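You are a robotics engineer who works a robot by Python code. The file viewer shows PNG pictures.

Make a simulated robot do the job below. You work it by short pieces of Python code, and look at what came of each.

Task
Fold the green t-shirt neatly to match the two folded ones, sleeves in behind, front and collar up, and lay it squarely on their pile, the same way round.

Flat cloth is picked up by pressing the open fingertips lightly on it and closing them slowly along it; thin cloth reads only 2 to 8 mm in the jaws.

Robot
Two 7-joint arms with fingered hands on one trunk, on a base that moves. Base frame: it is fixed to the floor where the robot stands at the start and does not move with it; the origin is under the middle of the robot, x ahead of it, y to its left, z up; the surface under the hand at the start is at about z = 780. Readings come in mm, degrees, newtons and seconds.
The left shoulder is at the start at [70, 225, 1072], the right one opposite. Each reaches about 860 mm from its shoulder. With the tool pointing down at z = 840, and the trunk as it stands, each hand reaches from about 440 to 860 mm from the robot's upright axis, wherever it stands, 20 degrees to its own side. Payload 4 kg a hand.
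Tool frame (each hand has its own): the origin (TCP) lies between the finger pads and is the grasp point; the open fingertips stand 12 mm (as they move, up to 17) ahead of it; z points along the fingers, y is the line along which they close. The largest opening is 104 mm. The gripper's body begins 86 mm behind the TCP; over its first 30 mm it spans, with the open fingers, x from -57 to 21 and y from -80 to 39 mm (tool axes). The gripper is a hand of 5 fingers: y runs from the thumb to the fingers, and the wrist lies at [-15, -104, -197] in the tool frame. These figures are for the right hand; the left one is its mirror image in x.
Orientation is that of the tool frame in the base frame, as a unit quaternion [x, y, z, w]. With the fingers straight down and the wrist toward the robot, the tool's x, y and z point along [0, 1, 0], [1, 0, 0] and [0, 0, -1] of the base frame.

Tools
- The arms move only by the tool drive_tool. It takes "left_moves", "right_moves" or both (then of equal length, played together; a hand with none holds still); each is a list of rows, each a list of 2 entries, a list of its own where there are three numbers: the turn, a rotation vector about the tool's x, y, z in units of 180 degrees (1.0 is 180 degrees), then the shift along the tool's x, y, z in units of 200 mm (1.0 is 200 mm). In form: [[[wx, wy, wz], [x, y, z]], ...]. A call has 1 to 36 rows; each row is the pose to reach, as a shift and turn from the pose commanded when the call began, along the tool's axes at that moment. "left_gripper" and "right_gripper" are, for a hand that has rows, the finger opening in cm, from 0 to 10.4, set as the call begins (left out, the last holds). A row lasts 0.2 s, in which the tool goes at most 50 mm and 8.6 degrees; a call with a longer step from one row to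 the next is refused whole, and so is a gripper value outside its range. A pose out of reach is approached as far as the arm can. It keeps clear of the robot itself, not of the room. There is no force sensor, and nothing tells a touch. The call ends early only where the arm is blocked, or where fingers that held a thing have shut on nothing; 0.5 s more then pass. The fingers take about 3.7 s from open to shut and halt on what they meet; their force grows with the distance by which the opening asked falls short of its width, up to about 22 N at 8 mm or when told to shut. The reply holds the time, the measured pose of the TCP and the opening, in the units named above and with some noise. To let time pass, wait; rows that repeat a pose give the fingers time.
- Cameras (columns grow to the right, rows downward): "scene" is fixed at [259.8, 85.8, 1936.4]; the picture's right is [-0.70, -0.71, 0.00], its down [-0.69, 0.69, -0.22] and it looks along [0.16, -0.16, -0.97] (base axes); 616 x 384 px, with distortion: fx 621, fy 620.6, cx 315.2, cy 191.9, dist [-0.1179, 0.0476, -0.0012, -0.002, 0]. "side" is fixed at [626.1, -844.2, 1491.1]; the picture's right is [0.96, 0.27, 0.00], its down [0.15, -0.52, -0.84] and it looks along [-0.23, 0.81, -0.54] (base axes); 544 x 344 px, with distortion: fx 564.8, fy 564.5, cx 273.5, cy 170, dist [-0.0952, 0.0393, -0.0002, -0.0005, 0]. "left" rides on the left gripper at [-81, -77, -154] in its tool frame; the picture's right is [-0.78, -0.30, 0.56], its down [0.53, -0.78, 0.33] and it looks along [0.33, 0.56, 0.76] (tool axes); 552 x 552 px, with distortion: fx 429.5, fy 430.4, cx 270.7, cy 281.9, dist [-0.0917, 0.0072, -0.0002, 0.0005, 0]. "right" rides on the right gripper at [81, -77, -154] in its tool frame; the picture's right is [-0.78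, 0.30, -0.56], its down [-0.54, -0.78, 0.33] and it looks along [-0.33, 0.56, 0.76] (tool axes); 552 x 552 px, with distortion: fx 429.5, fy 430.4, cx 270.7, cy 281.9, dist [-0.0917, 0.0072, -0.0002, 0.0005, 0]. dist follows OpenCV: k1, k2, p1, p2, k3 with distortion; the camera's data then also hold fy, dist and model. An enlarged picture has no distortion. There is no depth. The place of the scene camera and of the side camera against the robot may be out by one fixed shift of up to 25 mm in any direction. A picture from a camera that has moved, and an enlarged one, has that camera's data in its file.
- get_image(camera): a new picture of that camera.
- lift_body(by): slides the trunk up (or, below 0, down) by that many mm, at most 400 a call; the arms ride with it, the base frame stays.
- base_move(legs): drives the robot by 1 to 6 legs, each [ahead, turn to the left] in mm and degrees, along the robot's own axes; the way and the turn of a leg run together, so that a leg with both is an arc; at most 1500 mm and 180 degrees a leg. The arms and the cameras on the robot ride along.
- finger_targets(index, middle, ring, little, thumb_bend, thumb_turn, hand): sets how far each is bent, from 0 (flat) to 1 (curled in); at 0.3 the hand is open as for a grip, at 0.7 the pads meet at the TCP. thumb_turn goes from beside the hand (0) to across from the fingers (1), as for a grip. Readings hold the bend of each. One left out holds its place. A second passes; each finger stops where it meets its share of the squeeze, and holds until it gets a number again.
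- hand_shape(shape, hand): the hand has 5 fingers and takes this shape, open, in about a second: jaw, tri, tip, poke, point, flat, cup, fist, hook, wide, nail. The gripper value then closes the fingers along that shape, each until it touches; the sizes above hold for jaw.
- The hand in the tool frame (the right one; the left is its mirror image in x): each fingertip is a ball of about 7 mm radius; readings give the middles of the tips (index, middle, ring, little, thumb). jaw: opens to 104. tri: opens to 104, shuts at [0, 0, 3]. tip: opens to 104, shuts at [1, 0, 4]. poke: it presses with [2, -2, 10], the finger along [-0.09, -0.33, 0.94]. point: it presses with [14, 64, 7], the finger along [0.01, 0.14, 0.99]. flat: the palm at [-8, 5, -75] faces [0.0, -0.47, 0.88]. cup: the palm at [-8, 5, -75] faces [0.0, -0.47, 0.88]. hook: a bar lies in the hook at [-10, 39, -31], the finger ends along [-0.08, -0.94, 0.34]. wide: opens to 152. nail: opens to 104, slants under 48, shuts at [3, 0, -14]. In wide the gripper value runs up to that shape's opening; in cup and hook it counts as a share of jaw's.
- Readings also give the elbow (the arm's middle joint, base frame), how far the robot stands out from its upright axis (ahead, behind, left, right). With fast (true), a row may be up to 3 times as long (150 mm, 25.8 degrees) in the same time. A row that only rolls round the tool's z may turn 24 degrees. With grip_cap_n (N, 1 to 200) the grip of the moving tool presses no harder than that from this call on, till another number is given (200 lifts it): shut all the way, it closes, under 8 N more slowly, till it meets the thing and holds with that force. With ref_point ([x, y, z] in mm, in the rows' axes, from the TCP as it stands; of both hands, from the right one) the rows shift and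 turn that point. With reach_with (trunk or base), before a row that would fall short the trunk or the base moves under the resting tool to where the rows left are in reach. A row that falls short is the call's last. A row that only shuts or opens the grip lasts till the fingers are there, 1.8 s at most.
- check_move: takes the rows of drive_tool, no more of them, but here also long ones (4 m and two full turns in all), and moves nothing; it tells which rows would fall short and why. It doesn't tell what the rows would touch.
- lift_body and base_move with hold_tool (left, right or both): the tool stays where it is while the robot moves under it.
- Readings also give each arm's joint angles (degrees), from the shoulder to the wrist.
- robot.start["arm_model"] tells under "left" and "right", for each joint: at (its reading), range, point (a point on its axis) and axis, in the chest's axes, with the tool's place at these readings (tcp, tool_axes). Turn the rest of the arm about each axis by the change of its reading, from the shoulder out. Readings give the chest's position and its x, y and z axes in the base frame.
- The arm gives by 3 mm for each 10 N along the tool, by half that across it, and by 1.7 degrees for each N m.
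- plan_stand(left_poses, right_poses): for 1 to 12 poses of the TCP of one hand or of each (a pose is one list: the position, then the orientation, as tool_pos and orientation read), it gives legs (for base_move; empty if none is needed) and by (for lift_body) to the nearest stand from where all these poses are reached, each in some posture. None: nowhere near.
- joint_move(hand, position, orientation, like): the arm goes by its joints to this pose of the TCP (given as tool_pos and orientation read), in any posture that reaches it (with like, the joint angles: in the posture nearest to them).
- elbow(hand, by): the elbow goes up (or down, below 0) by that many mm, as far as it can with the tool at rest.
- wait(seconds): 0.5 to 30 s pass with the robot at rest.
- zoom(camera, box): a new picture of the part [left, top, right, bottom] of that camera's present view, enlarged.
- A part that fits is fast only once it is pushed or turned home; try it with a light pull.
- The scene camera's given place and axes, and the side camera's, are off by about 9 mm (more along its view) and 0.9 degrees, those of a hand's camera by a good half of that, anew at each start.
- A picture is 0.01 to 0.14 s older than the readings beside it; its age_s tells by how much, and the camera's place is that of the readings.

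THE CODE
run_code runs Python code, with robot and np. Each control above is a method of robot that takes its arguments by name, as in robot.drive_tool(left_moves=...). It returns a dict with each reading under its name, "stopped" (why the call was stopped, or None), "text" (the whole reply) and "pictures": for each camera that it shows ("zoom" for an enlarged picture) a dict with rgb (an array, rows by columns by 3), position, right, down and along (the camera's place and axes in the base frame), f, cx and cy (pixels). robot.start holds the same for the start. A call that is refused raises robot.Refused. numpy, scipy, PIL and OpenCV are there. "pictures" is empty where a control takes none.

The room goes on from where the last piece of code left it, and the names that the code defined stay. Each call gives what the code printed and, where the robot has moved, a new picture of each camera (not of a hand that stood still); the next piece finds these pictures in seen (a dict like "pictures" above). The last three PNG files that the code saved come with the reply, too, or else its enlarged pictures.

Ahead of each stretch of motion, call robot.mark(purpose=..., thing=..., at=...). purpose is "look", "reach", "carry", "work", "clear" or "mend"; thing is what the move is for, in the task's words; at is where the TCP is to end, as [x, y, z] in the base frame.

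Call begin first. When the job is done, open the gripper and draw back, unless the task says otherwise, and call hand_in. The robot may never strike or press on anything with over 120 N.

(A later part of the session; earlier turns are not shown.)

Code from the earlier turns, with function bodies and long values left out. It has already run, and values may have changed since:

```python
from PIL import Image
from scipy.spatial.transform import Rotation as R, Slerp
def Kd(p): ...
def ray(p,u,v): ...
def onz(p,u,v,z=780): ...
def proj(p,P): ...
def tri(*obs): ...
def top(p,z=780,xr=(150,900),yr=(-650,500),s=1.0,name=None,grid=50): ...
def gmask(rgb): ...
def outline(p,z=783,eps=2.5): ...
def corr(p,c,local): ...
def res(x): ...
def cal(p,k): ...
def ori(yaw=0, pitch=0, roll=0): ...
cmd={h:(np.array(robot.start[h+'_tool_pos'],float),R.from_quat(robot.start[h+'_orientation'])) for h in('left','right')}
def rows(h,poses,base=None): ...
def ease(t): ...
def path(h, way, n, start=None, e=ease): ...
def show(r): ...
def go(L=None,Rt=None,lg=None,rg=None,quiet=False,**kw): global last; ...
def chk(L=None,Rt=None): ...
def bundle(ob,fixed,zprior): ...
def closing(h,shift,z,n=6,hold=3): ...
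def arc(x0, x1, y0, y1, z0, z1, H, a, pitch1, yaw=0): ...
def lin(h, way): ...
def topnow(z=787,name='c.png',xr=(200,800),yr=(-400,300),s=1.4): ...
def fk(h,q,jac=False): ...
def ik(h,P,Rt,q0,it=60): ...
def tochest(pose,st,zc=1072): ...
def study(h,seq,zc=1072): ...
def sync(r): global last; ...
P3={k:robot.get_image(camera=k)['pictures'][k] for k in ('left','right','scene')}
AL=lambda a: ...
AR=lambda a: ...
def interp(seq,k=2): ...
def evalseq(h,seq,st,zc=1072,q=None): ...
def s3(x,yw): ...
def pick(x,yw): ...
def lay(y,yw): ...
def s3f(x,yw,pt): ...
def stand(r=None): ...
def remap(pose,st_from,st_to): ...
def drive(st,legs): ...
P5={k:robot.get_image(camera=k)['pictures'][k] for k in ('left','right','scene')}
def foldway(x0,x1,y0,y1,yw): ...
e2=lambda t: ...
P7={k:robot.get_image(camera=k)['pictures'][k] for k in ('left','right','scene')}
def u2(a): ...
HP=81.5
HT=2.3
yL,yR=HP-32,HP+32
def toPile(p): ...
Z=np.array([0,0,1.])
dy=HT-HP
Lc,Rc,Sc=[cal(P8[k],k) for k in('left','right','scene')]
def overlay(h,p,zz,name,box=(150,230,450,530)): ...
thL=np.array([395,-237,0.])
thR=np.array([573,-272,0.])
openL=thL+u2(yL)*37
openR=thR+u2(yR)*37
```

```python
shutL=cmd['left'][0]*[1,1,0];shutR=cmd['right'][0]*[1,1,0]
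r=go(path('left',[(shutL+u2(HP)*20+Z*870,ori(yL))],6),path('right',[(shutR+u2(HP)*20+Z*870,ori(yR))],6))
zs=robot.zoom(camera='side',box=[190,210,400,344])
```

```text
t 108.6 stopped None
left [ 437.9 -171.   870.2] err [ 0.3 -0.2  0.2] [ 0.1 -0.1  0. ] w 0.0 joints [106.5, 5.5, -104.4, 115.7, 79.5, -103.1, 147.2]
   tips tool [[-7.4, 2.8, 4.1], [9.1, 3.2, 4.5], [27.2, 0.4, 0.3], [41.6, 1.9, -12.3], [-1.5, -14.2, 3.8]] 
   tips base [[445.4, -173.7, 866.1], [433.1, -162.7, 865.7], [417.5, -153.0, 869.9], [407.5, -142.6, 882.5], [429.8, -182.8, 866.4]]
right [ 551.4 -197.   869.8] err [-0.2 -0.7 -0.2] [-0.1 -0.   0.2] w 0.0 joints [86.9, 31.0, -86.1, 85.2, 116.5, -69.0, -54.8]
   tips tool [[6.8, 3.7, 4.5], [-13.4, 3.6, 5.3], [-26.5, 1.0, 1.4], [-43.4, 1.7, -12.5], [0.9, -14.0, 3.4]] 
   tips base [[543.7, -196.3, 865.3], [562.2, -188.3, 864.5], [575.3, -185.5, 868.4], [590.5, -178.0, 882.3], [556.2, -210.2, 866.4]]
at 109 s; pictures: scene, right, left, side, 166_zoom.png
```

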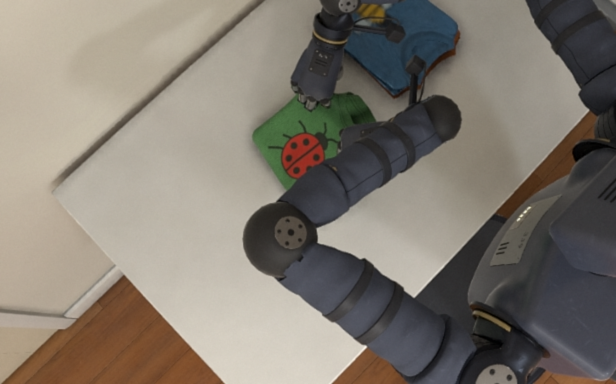

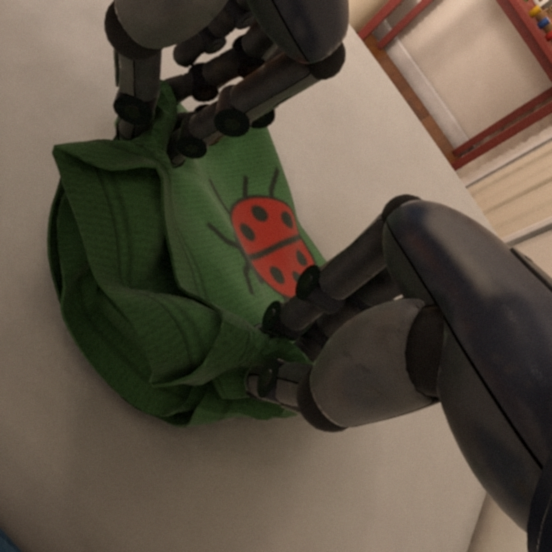

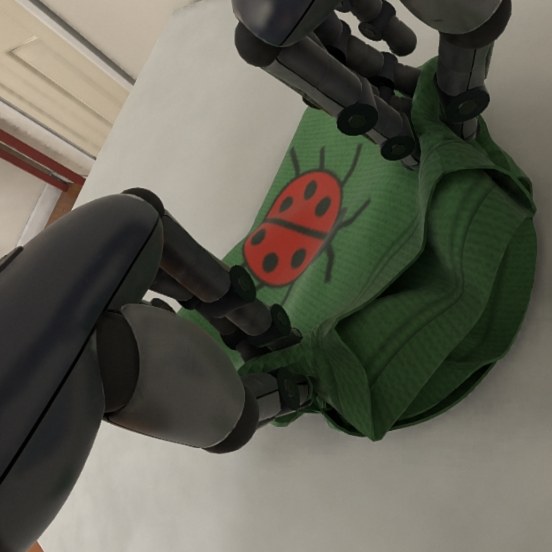

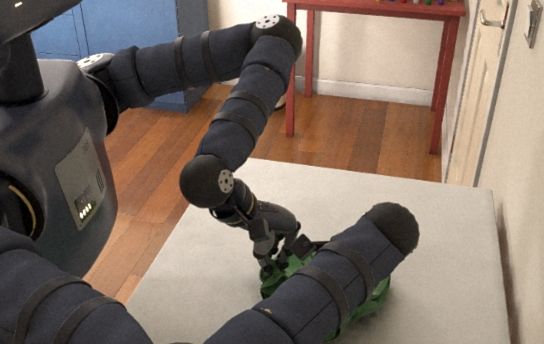

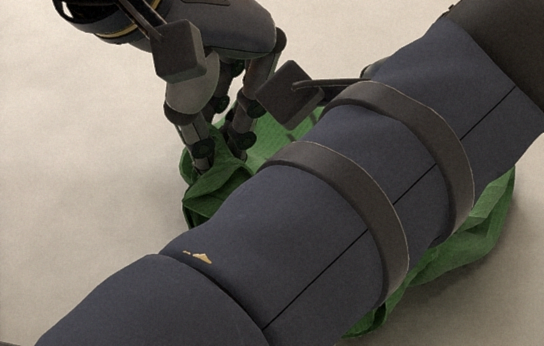

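```python
za=robot.zoom(camera='left',box=[222,130,552,460]);zb=robot.zoom(camera='right',box=[20,110,360,450]);zs=robot.zoom(camera='side',box=[290,260,420,344])
```

```text
at 109 s; pictures: 168_zoom.png, 169_zoom.png, 170_zoom.png
```

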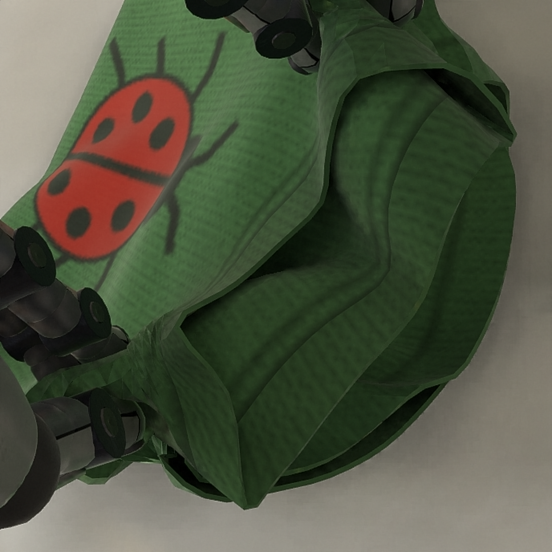

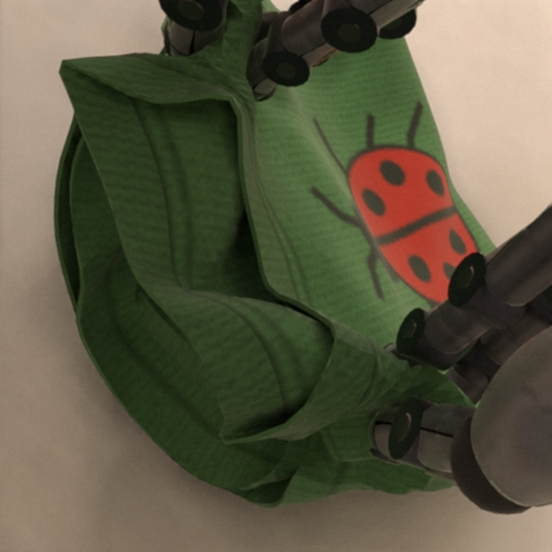

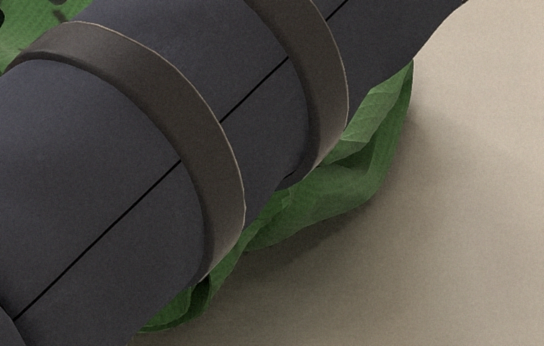

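```python
A=cal(za['pictures']['zoom'],'left');Bq=cal(zb['pictures']['zoom'],'right');Sz=cal(zs['pictures']['zoom'],'side')
print('hem kink',tri((A,457,376),(Bq,79,317)))
print('far hem corner',tri((A,508,92),(Bq,275,504)),tri((Bq,275,504),(Sz,200,315)))
print('collar tips',tri((A,248,508),(Bq,61,61)),tri((A,516,140),(Bq,222,440)))
print('legs',[tri((A,*a),(Bq,*b))[0].round().tolist() for a,b in(((236,123),(381,297)),((170,252),(312,190)))])
```

```text
hem kink (array([ 476.49610276, -247.64976244,  831.27128281]), [2.1, 2.1])
far hem corner (array([ 552.88167375, -237.48419667,  835.31205714]), [1.0, 1.0]) (array([ 557.77031535, -226.82453137,  802.43490882]), [3.6, 3.6])
collar tips (array([ 428.48511499, -226.85332189,  874.55219223]), [1.8, 1.8]) (array([ 525.49281131, -248.77294357,  864.23944136]), [1.3, 1.3])
legs [[525.0, -174.0, 852.0], [482.0, -165.0, 845.0]]
at 109 s; pictures: none, as the robot has not moved
```

```python
mid0=(shutL+shutR)/2
def pair(mid,rot,z,dp=0):
    Rz=R.from_euler('z',rot,degrees=True);m=np.array([mid[0],mid[1],0.])
    return (m+Rz.apply(shutL-mid0)+Z*z,ori(yL+rot,dp)),(m+Rz.apply(shutR-mid0)+Z*z,ori(yR+rot,dp))
from scipy.interpolate import PchipInterpolator
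def pairpath(way,n,e=ease):
    Wy=np.array(way,float);d=np.sqrt((np.diff(Wy[:,[0,1,3]],axis=0)**2).sum(1)+(2*np.diff(Wy[:,2]))**2)
    s=np.r_[0,np.cumsum(d)];s/=s[-1];f=PchipInterpolator(s,Wy)
    P=[pair(v[:2],v[2],v[3]) for v in f([e((i+1)/n) for i in range(n)])]
    return [p[0] for p in P],[p[1] for p in P]
now=stand();turn=-17.0
m1=mid0+u2(HP)*20
midLay=np.array([720,-413,0.]);mb=R.from_euler('z',-turn,degrees=True).apply(midLay-[now[0],now[1],0])+[now[0],now[1],0]
print(mid0,mb,toPile(mid0))
L,Rt=pairpath([[m1[0],m1[1],0,870],[m1[0]+8,m1[1]+40,0,960],[545,-135,-12,1025],[640,-160,-40,1040],[mb[0],mb[1],dy-turn,1040]],24)
chk(L,Rt)
r=go(L,Rt)
zs=robot.zoom(camera='side',box=[300,100,544,344])
```

```text
[ 491.64631887 -203.33728578    0.        ] [ 738.76978684 -204.1915763     0.        ] [ 546.73773339 -416.93674852    0.        ]
every row is in reach
left fingertips at the last pose, as now bent (base frame): [[725.0, -155.0, 1036.0], [728.0, -139.0, 1035.0], [730.0, -120.0, 1039.0], [735.0, -107.0, 1052.0], [708.0, -146.0, 1036.0]]
right fingertips at the last pose, as now bent (base frame): [[751.0, -253.0, 1035.0], [767.0, -266.0, 1035.0], [776.0, -277.0, 1039.0], [789.0, -286.0, 1052.0], [744.0, -271.0, 1036.0]]
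t 113.9 stopped None
left [ 723.9 -147.5 1039.4] err [ 0.5  0.3 -0.6] [0.1 0.1 0.2] w 0.0 joints [107.9, 5.4, -92.0, 50.5, 88.8, -67.2, 25.3]
   tips tool [[-7.1, 4.1, 3.8], [9.3, 1.9, 5.1], [28.0, 0.6, 1.3], [41.6, 1.9, -12.3], [-4.5, -14.9, 4.4]] 
   tips base [[726.4, -155.3, 1035.6], [727.8, -138.8, 1034.3], [730.5, -120.3, 1038.1], [734.8, -107.3, 1051.7], [708.4, -148.7, 1035.0]]
right [ 754.  -260.2 1040.2] err [-0.1  0.4  0.2] [-0.1  0.   0.1] w 0.0 joints [106.6, 24.0, -91.2, 50.8, 107.3, -68.0, -14.5]
   tips tool [[6.8, 3.7, 4.5], [-13.4, 3.6, 5.3], [-26.5, 1.0, 1.4], [-43.4, 1.7, -12.5], [-1.6, -12.8, 3.6]] 
   tips base [[751.0, -253.1, 1035.7], [766.7, -265.8, 1034.9], [775.3, -276.0, 1038.8], [789.0, -286.0, 1052.7], [747.3, -271.2, 1036.6]]
at 114 s; pictures: scene, right, left, side, 173_zoom.png
```

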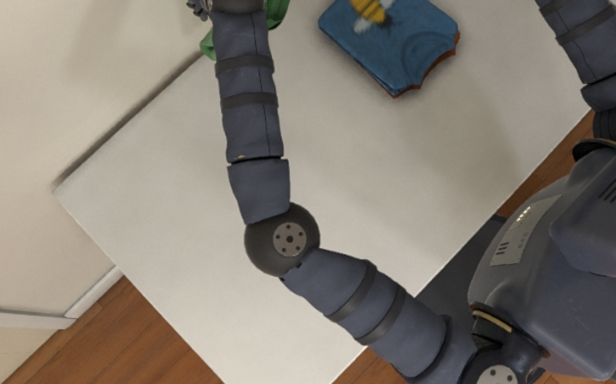

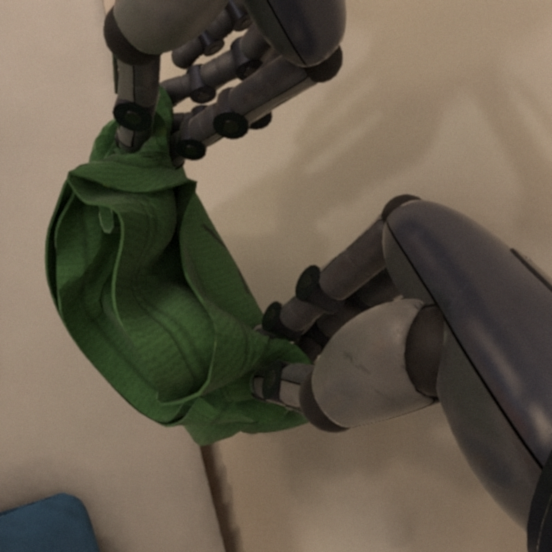

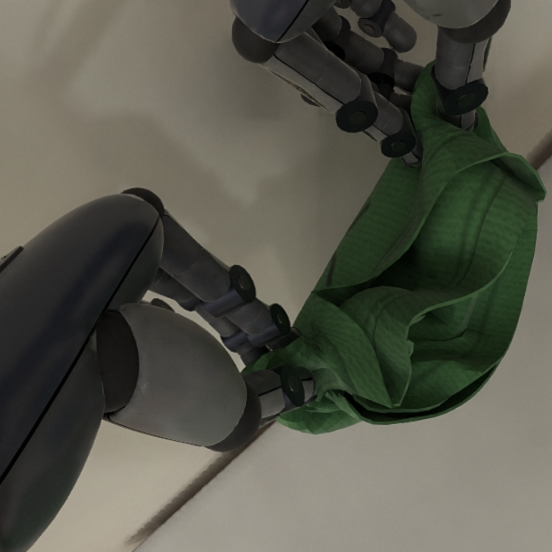

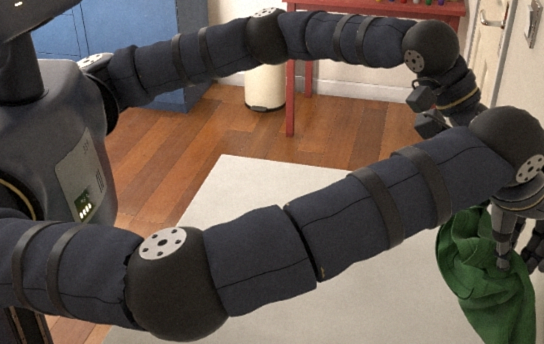

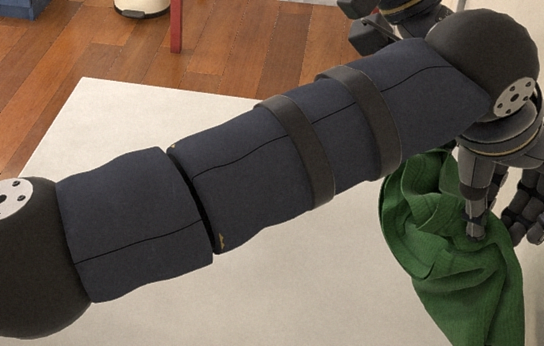

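```python
zc=robot.zoom(camera='scene',box=[180,0,320,87]);zs=robot.zoom(camera='side',box=[414,200,544,344])
zp=robot.zoom(camera='scene',box=[305,0,475,106])
top(cal(zp['pictures']['zoom'],'scene'),z=812,xr=(430,750),yr=(-560,-280),s=2.5,name='a.png',grid=20)
Image.fromarray(zc['pictures']['zoom']['rgb']).save('b.png');Image.fromarray(zs['pictures']['zoom']['rgb']).save('c.png')
A=cal(seen['left'],'left');Bq=cal(seen['right'],'right')
print('collar tips',tri((A,400,405),(Bq,68,178)),tri((A,545,198),(Bq,163,403)))
```

```text
collar tips (array([ 673.31873914, -180.38947423, 1046.12441267]), [1.5, 1.5]) (array([ 700.00016831, -269.03915226, 1029.48684389]), [1.5, 1.5])
at 117 s; pictures: a.png, b.png, c.png
```

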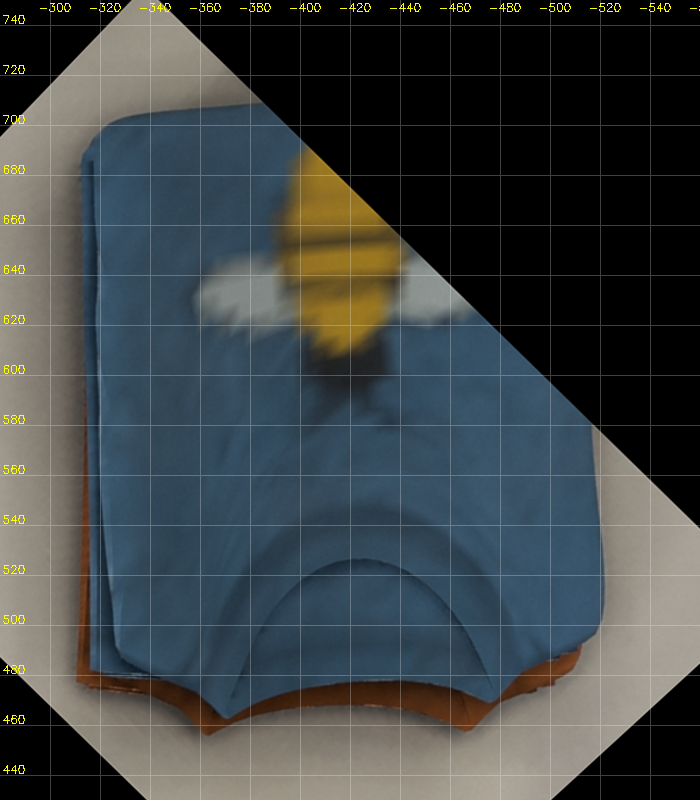

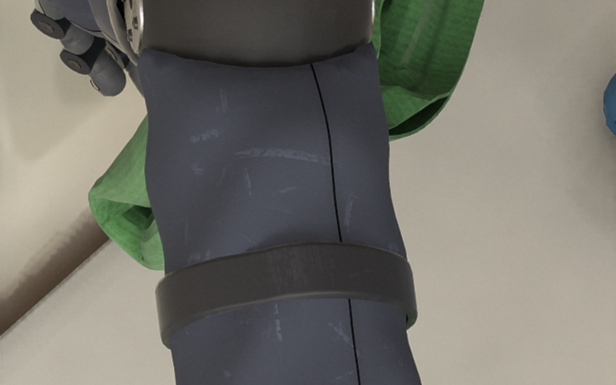

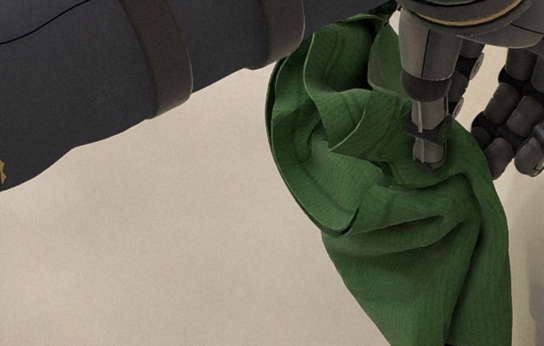

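```python
Cz=cal(zc['pictures']['zoom'],'scene')
for z in (830,850,870,890): print(z,onz(Cz,90,197,z).round(),onz(Cz,155,268,z).round())
# pile in the hand cameras
L5=cal(P5['left'],'left');L7=cal(P7['left'],'left');R7=cal(P7['right'],'right')
a=top(L7,z=812,xr=(430,750),yr=(-560,-280),s=2,grid=20);b=top(R7,z=812,xr=(430,750),yr=(-560,-280),s=2,grid=20);c=top(cal(P3['right'],'right'),z=812,xr=(430,750),yr=(-560,-280),s=2,grid=20)
Image.fromarray(np.hstack([a,b,c])).save('a.png')
print('wing',tri((L7,402,45),(cal(zp['pictures']['zoom'],'scene'),178,124))) 
print('pile far-left corner now',onz(Bq,66,492,812).round())
```

```text
830 [ 818. -115.  830.] [ 772. -113.  830.]
850 [ 808. -111.  850.] [ 763. -109.  850.]
870 [ 798. -107.  870.] [ 753. -105.  870.]
890 [ 788. -103.  890.] [ 744. -101.  890.]
wing (array([ 628.01705881, -354.83998513,  818.24778125]), [1.5, 1.5])
pile far-left corner now [ 693. -312.  812.]
at 117 s; pictures: a.png
```

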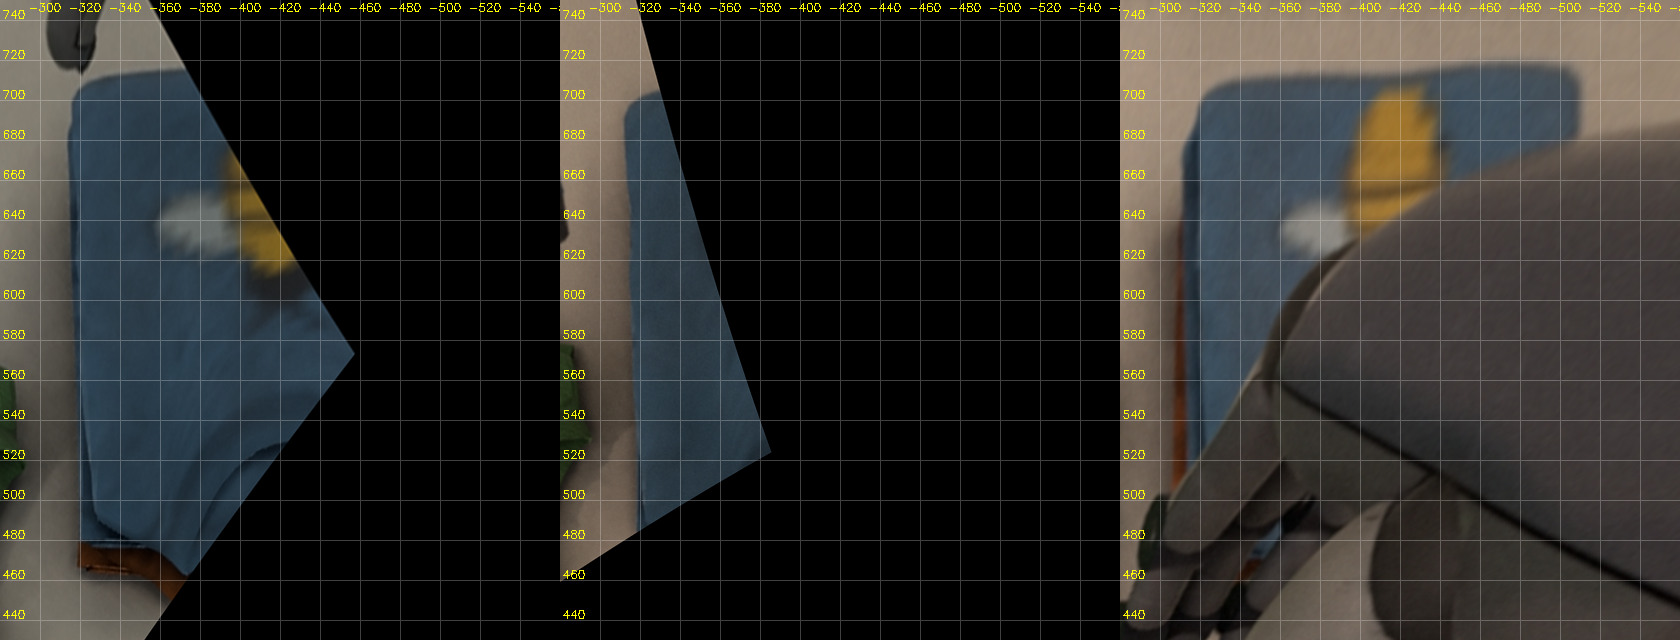

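```python
r=robot.base_move(legs=[[0,turn]]);sync(r);print(r['stopped'],stand())
mL,mR=cmd['left'][0],cmd['right'][0];mid=(mL+mR)/2
ang=lambda v:np.degrees(np.arctan2(v[1],v[0]))
rot=(ang(mL-mR)-ang(shutL-shutR)+180)%360-180;print(mid,rot,dy)
fin=toPile(mid0)
def at(d,z): p=fin+u2(HT)*d;return [p[0],p[1],dy,z]
L,Rt=pairpath([[mid[0],mid[1],rot,mid[2]],at(138,1000),at(108,963),at(63,925),at(24,895)],15)
chk(L,Rt)
r=go(L,Rt)
topnow(z=830,xr=(400,800),yr=(-600,-250),s=2);
```

```text
None [  31.3        -244.5          -7.34816339]
[ 720.25 -414.05 1039.6 ] -79.53475889387622 -79.2
every row is in reach
left fingertips at the last pose, as now bent (base frame): [[572.0, -367.0, 891.0], [578.0, -352.0, 891.0], [586.0, -335.0, 894.0], [595.0, -323.0, 907.0], [557.0, -356.0, 891.0]]
right fingertips at the last pose, as now bent (base frame): [[568.0, -467.0, 891.0], [580.0, -484.0, 890.0], [585.0, -497.0, 894.0], [594.0, -509.0, 907.0], [560.0, -485.0, 891.0]]
t 122.5 stopped None
left [ 572.7 -358.6  894.5] err [ 0.2 -1.  -0.5] [0.  0.  0.1] w 0.0 joints [102.3, 18.0, -101.4, 99.1, 66.1, -63.1, 67.9]
   tips tool [[-7.1, 4.1, 3.8], [8.8, 2.0, 4.0], [28.0, 0.6, 1.3], [41.6, 1.9, -12.3], [-5.0, -14.7, 4.3]] 
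   tips base [[572.8, -366.8, 890.7], [578.8, -351.9, 890.5], [587.0, -334.5, 893.2], [594.9, -323.4, 906.8], [557.4, -355.7, 890.2]]
right [ 569.4 -474.6  894.3] err [ 0.5 -0.2 -0.7] [ 0.1 -0.1  0. ] w 0.0 joints [100.4, 51.4, -100.4, 104.1, 87.5, -49.8, 13.5]
   tips tool [[7.1, 3.2, 3.7], [-13.4, 3.6, 5.3], [-26.5, 1.0, 1.4], [-43.4, 1.7, -12.5], [-2.7, -13.2, 4.4]] 
   tips base [[568.0, -466.9, 890.6], [579.9, -483.6, 889.0], [585.2, -495.9, 892.9], [595.3, -509.5, 906.8], [560.0, -484.3, 889.9]]
at 122 s; pictures: scene, right, left, side, c.png
```

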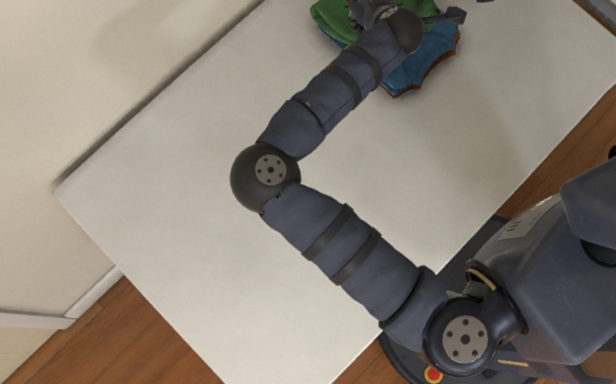

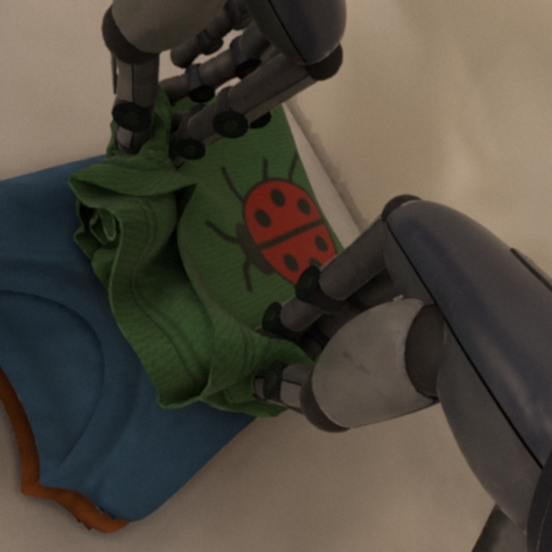

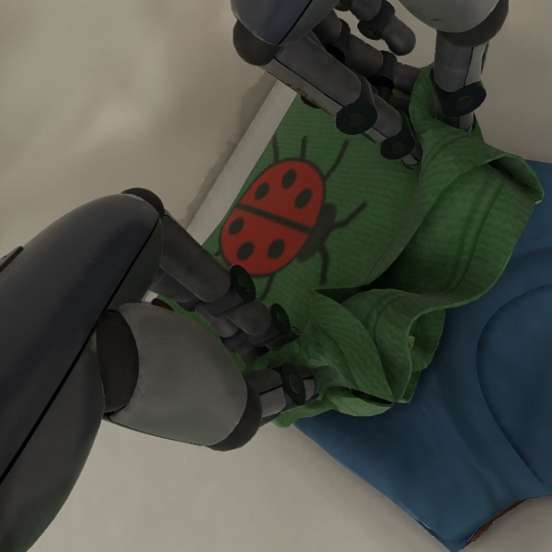

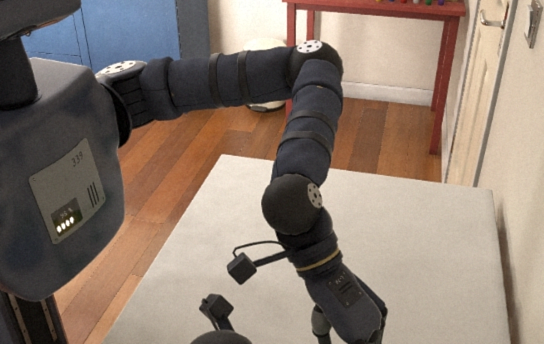

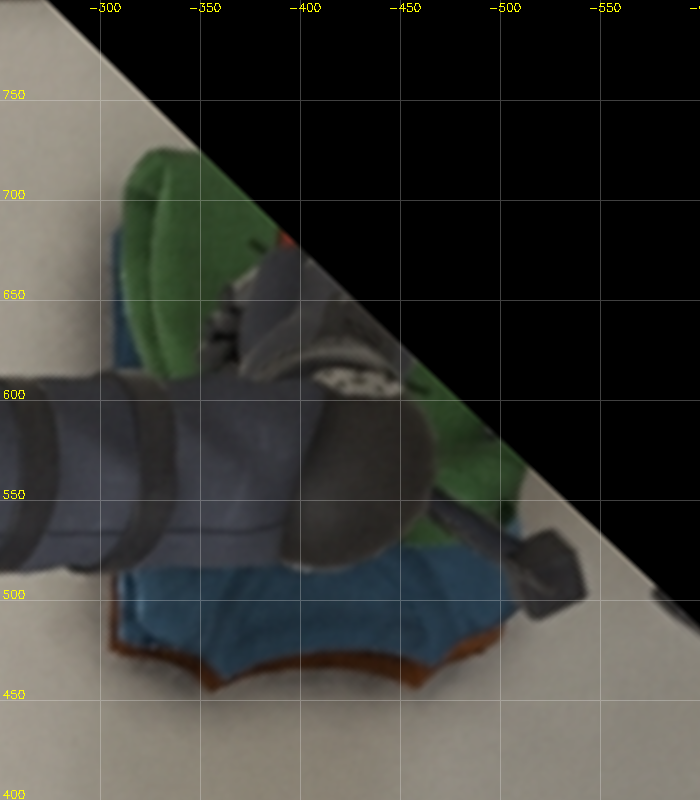

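```python
za=robot.zoom(camera='left',box=[252,150,552,450]);zb=robot.zoom(camera='right',box=[40,130,340,430]);zc=robot.zoom(camera='scene',box=[300,0,460,100])
```

```text
at 122 s; pictures: 183_zoom.png, 184_zoom.png, 185_zoom.png
```

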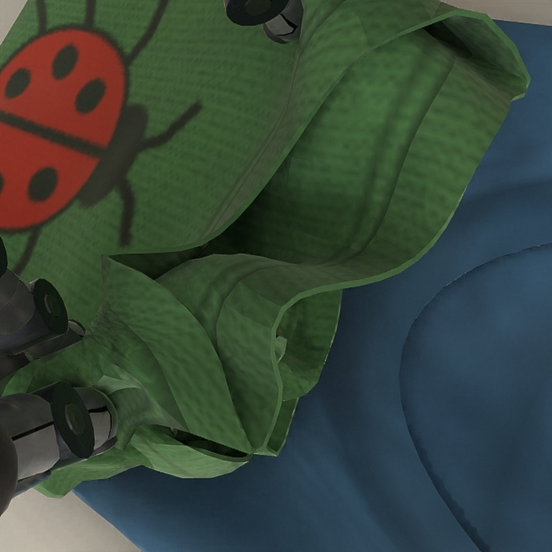

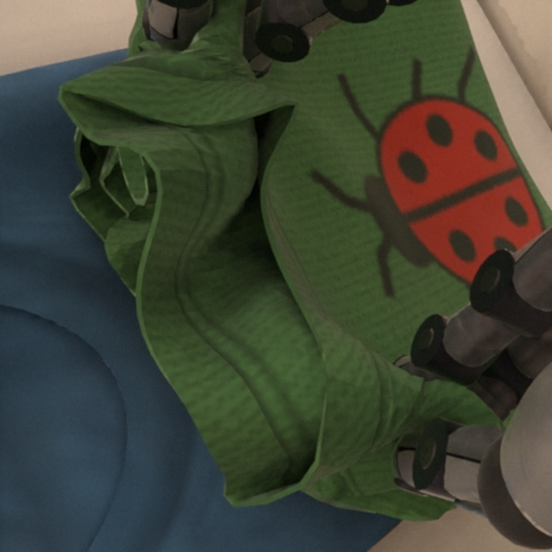

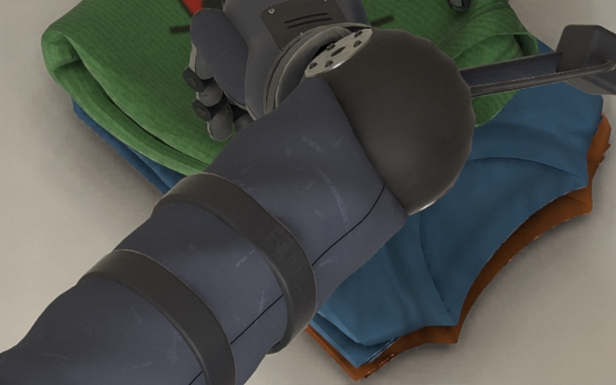

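```python
A=cal(za['pictures']['zoom'],'left');Bq=cal(zb['pictures']['zoom'],'right');Cz=cal(zc['pictures']['zoom'],'scene')
print('cams',A['position'].round(),Bq['position'].round())
for n,a,b in(('collar tip L',(268,453),(62,91)),('collar tip R',(525,96),(232,502)),('hem1',(298,398),(72,197)),('hem2',(314,391),(107,252)),('hem3',(340,292),(137,296)),('ant R',(199,104),(388,295)),('ant L',(126,246),(313,173)),('neck',(106,256),(296,104))):
    X,e=tri((A,*a),(Bq,*b));print(n,X.round(),e)
for z in (820,835,850): print(z,'fold L corner',onz(Cz,42,45,z).round(),onz(Cz,50,70,z).round())
Lw=cal(seen['left'],'left');Rw=cal(seen['right'],'right')
print('spots',[tri((Lw,*a),(Rw,*b))[0].round().tolist() for a,b in(((287,183),(321,243)),((246,251),(279,200)),((301,201),(291,263)),((275,249),(263,219)),((234,228),(304,207)))])
```

```text
cams [ 466. -389. 1048.] [ 452. -454. 1050.]
collar tip L [ 514. -377.  904.] [2.2, 2.2]
collar tip R [ 516. -469.  879.] [1.3, 1.3]
hem1 [ 521. -388.  872.] [1.4, 1.4]
hem2 [ 534. -392.  834.] [1.6, 1.6]
hem3 [ 528. -415.  866.] [2.2, 2.2]
ant R [ 587. -443.  876.] [0.2, 0.2]
ant L [ 589. -399.  868.] [0.8, 0.8]
neck [ 566. -392.  906.] [0.6, 0.6]
820 fold L corner [ 724. -324.  820.] [ 710. -317.  820.]
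835 fold L corner [ 718. -319.  835.] [ 704. -312.  835.]
850 fold L corner [ 711. -313.  850.] [ 698. -306.  850.]
spots [[636.0, -436.0, 886.0], [671.0, -393.0, 845.0], [647.0, -437.0, 851.0], [645.0, -403.0, 850.0], [698.0, -402.0, 841.0]]
at 122 s; pictures: none, as the robot has not moved
```

```python
L,Rt=pairpath([at(24,895),at(8,894),at(-3,886),at(-3,868),at(0,845)],10)
r=go(L,Rt)
za=robot.zoom(camera='left',box=[252,150,552,500]);zb=robot.zoom(camera='right',box=[10,100,340,460]);zc=robot.zoom(camera='scene',box=[300,0,470,106])
```

```text
t 124.9 stopped None
left [ 547.4 -359.5  846. ] err [-1.1 -1.   1. ] [-0.1 -0.1  0.1] w 0.0 joints [98.3, 17.1, -105.7, 103.4, 57.6, -61.7, 76.5]
   tips tool [[-7.1, 4.1, 3.8], [8.8, 2.0, 4.0], [28.0, 0.6, 1.3], [41.6, 1.9, -12.3], [-5.0, -14.7, 4.3]] 
   tips base [[547.5, -367.7, 842.2], [553.5, -352.8, 842.0], [561.7, -335.4, 844.7], [569.6, -324.2, 858.3], [532.2, -356.6, 841.7]]
right [ 544.6 -475.   846.3] err [-0.3  0.3  1.3] [-0.  -0.3  0. ] w 0.0 joints [94.6, 54.3, -102.3, 109.4, 78.5, -45.1, 18.4]
   tips tool [[6.7, 2.9, 3.6], [-13.4, 3.6, 5.3], [-26.5, 1.0, 1.4], [-43.4, 1.7, -12.5], [-2.7, -13.2, 4.4]] 
   tips base [[543.2, -467.8, 842.7], [555.1, -484.0, 841.0], [560.4, -496.3, 845.0], [570.4, -509.9, 858.9], [535.2, -484.7, 841.9]]
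at 125 s; pictures: scene, right, left, side, 187_zoom.png, 188_zoom.png, 189_zoom.png
```

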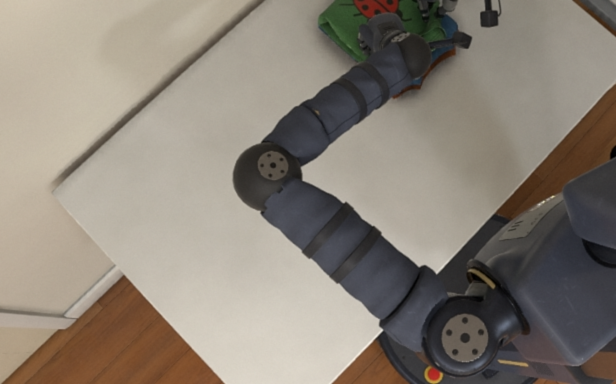

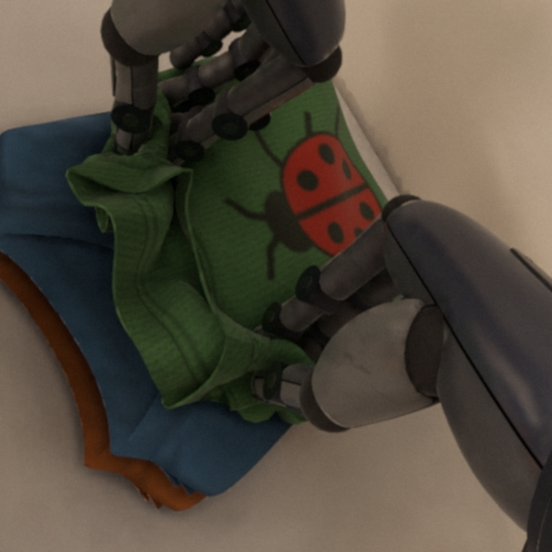

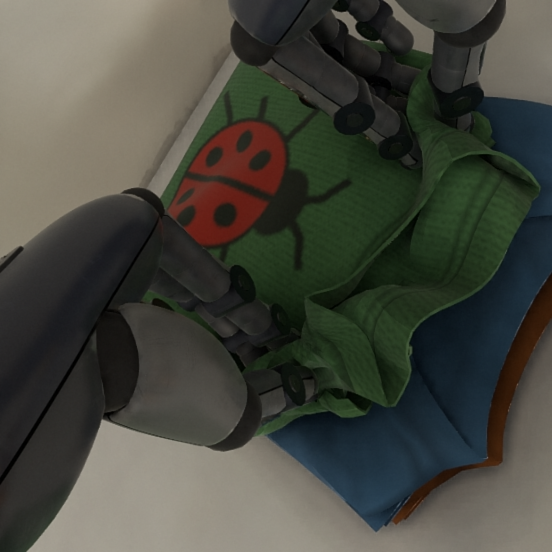

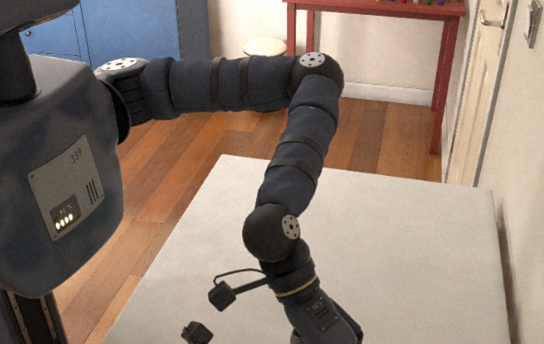

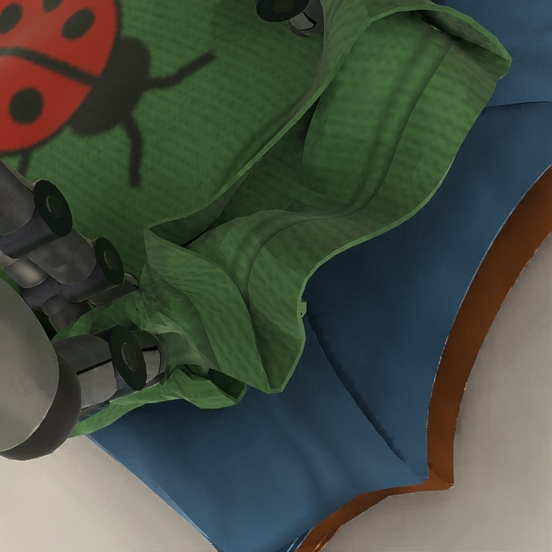

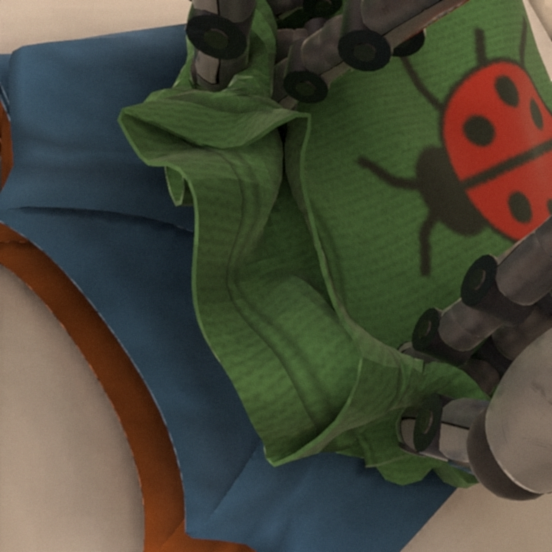

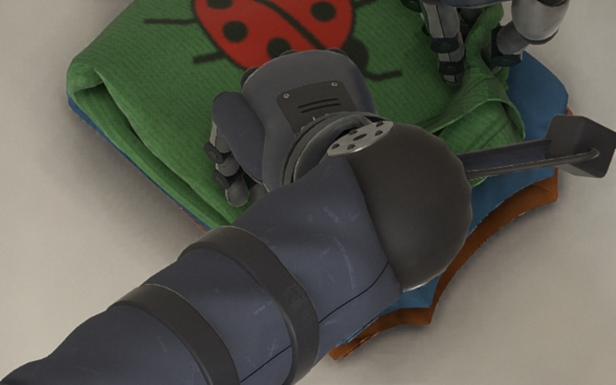

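```python
robot.mark(purpose='mend',thing='hem of the green t-shirt, tucked under on the pile',at=[603,-357,850])
L,Rt=pairpath([at(0,845),at(3,866),at(14,874),at(36,862),at(58,850)],14)
r=go(L,Rt)
za=robot.zoom(camera='left',box=[252,150,552,500]);zb=robot.zoom(camera='right',box=[10,100,340,460]);zc=robot.zoom(camera='scene',box=[280,0,470,118])
```

```text
t 128.0 stopped None
left [ 605.2 -357.7  851.7] err [-1.3 -1.5  1.7] [-0.1  0.1  0.1] w 0.0 joints [98.0, 16.6, -105.0, 92.0, 63.4, -56.9, 65.1]
   tips tool [[-7.1, 4.1, 3.8], [8.8, 2.0, 4.0], [27.1, -0.2, 0.3], [41.6, 1.9, -12.3], [-5.0, -14.7, 4.3]] 
   tips base [[605.3, -365.9, 847.9], [611.3, -351.0, 847.7], [618.4, -334.0, 851.4], [627.4, -322.4, 863.9], [589.9, -354.8, 847.4]]
right [ 601.5 -473.2  851.5] err [-1.4 -0.2  1.5] [ 0.1 -0.1  0. ] w 0.0 joints [94.6, 46.7, -101.0, 95.9, 86.3, -45.3, 10.0]
   tips tool [[6.7, 2.9, 3.6], [-13.4, 3.6, 5.3], [-25.8, 0.2, 0.8], [-43.4, 1.7, -12.5], [-2.7, -13.2, 4.4]] 
   tips base [[600.1, -466.0, 847.9], [612.0, -482.2, 846.2], [616.2, -494.4, 850.7], [627.4, -508.1, 864.0], [592.1, -482.9, 847.1]]
at 128 s; pictures: scene, right, left, side, 192_zoom.png, 193_zoom.png, 194_zoom.png
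```

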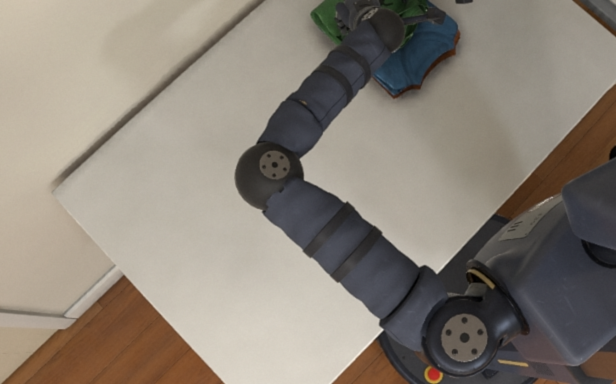

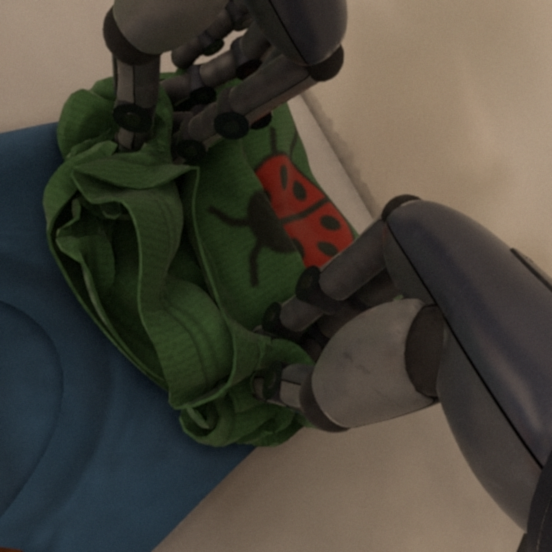

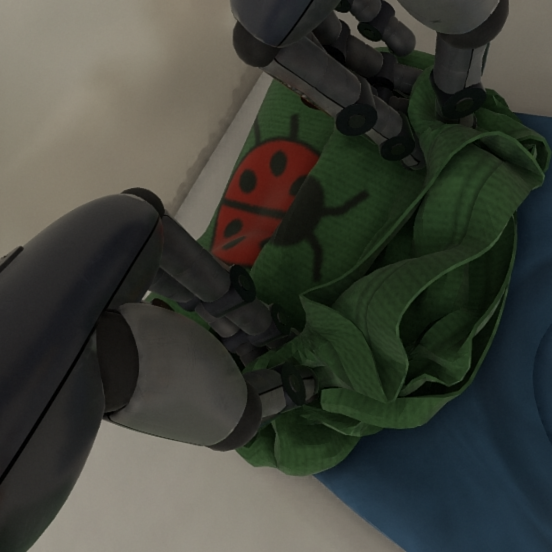

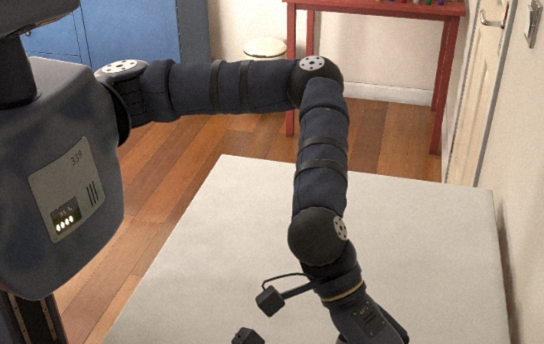

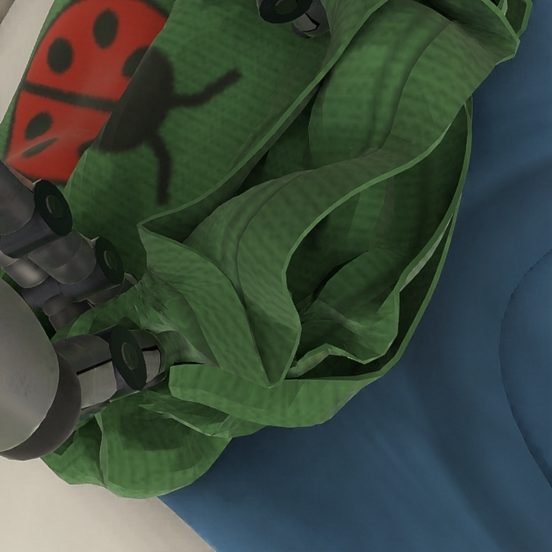

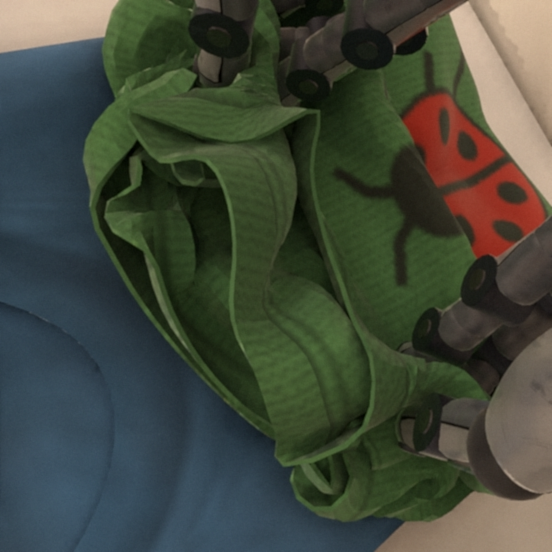

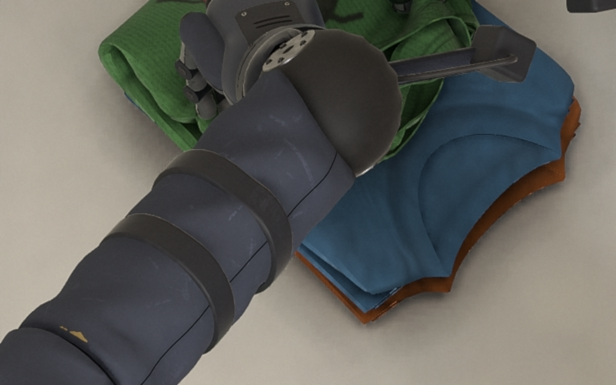

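```python
A=cal(za['pictures']['zoom'],'left');Bq=cal(zb['pictures']['zoom'],'right');Cz=cal(zc['pictures']['zoom'],'scene')
for n,a,b in(('collar tip L',(274,384),(132,115)),('collar tip R',(518,45),(280,460)),('hem L',(383,374),(92,207)),('hem corner L',(170,367),(195,72)),('inner',(399,292),(148,250)),('ant R',(239,73),(402,282)),('ant L',(163,203),(336,174))):
    X,e=tri((A,*a),(Bq,*b));print(n,X.round(),e)
for z in (820,835,850): print(z,'fold L corner',onz(Cz,100,45,z).round(),'hem mid',onz(Bq,180,350,z).round(),onz(A,455,220,z).round())
```

```text
collar tip L [ 550. -374.  861.] [1.4, 1.4]
collar tip R [ 546. -468.  854.] [0.4, 0.4]
hem L [ 535. -388.  846.] [1.4, 1.4]
hem corner L [ 576. -361.  855.] [0.9, 0.9]
inner [ 540. -406.  854.] [1.5, 1.5]
ant R [ 609. -441.  852.] [0.4, 0.4]
ant L [ 615. -397.  841.] [0.4, 0.4]
820 fold L corner [ 720. -322.  820.] hem mid [ 549. -428.  820.] [ 545. -433.  820.]
835 fold L corner [ 714. -317.  835.] hem mid [ 544. -430.  835.] [ 542. -430.  835.]
850 fold L corner [ 707. -311.  850.] hem mid [ 538. -432.  850.] [ 538. -426.  850.]
at 128 s; pictures: none, as the robot has not moved
```

```python
robot.mark(purpose='carry',thing='folded green t-shirt onto the pile',at=[547,-358,840])
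L,Rt=pairpath([at(58,850),at(44,857),at(14,855),at(-1,844)],12)
r=go(L,Rt)
za=robot.zoom(camera='left',box=[252,150,552,500]);zb=robot.zoom(camera='right',box=[10,100,340,460]);zc=robot.zoom(camera='scene',box=[300,0,470,106])
```

```text
t 130.7 stopped None
left [ 547.9 -359.4  845.4] err [ 0.4 -0.8  1.4] [-0.1 -0.1  0.1] w 0.0 joints [97.9, 17.2, -105.4, 103.5, 57.2, -62.0, 76.5]
   tips tool [[-7.1, 4.1, 3.8], [8.8, 2.0, 4.0], [27.1, -0.2, 0.3], [41.6, 1.9, -12.3], [-5.0, -14.7, 4.3]] 
   tips base [[548.0, -367.6, 841.6], [554.0, -352.7, 841.4], [561.1, -335.7, 845.1], [570.1, -324.1, 857.7], [532.7, -356.5, 841.1]]
right [ 544.8 -475.7  846.7] err [ 0.9 -0.3  2.7] [ 0.  -0.4  0. ] w 0.0 joints [94.2, 54.6, -101.8, 109.6, 78.1, -45.3, 18.5]
   tips tool [[6.7, 2.9, 3.6], [-14.6, 5.1, 5.1], [-27.2, 1.4, 0.6], [-43.4, 1.7, -12.5], [-2.7, -13.2, 4.4]] 
   tips base [[543.4, -468.5, 843.1], [557.3, -484.9, 841.7], [561.3, -497.4, 846.2], [570.6, -510.6, 859.4], [535.5, -485.4, 842.2]]
at 131 s; pictures: scene, right, left, side, 197_zoom.png, 198_zoom.png, 199_zoom.png
```

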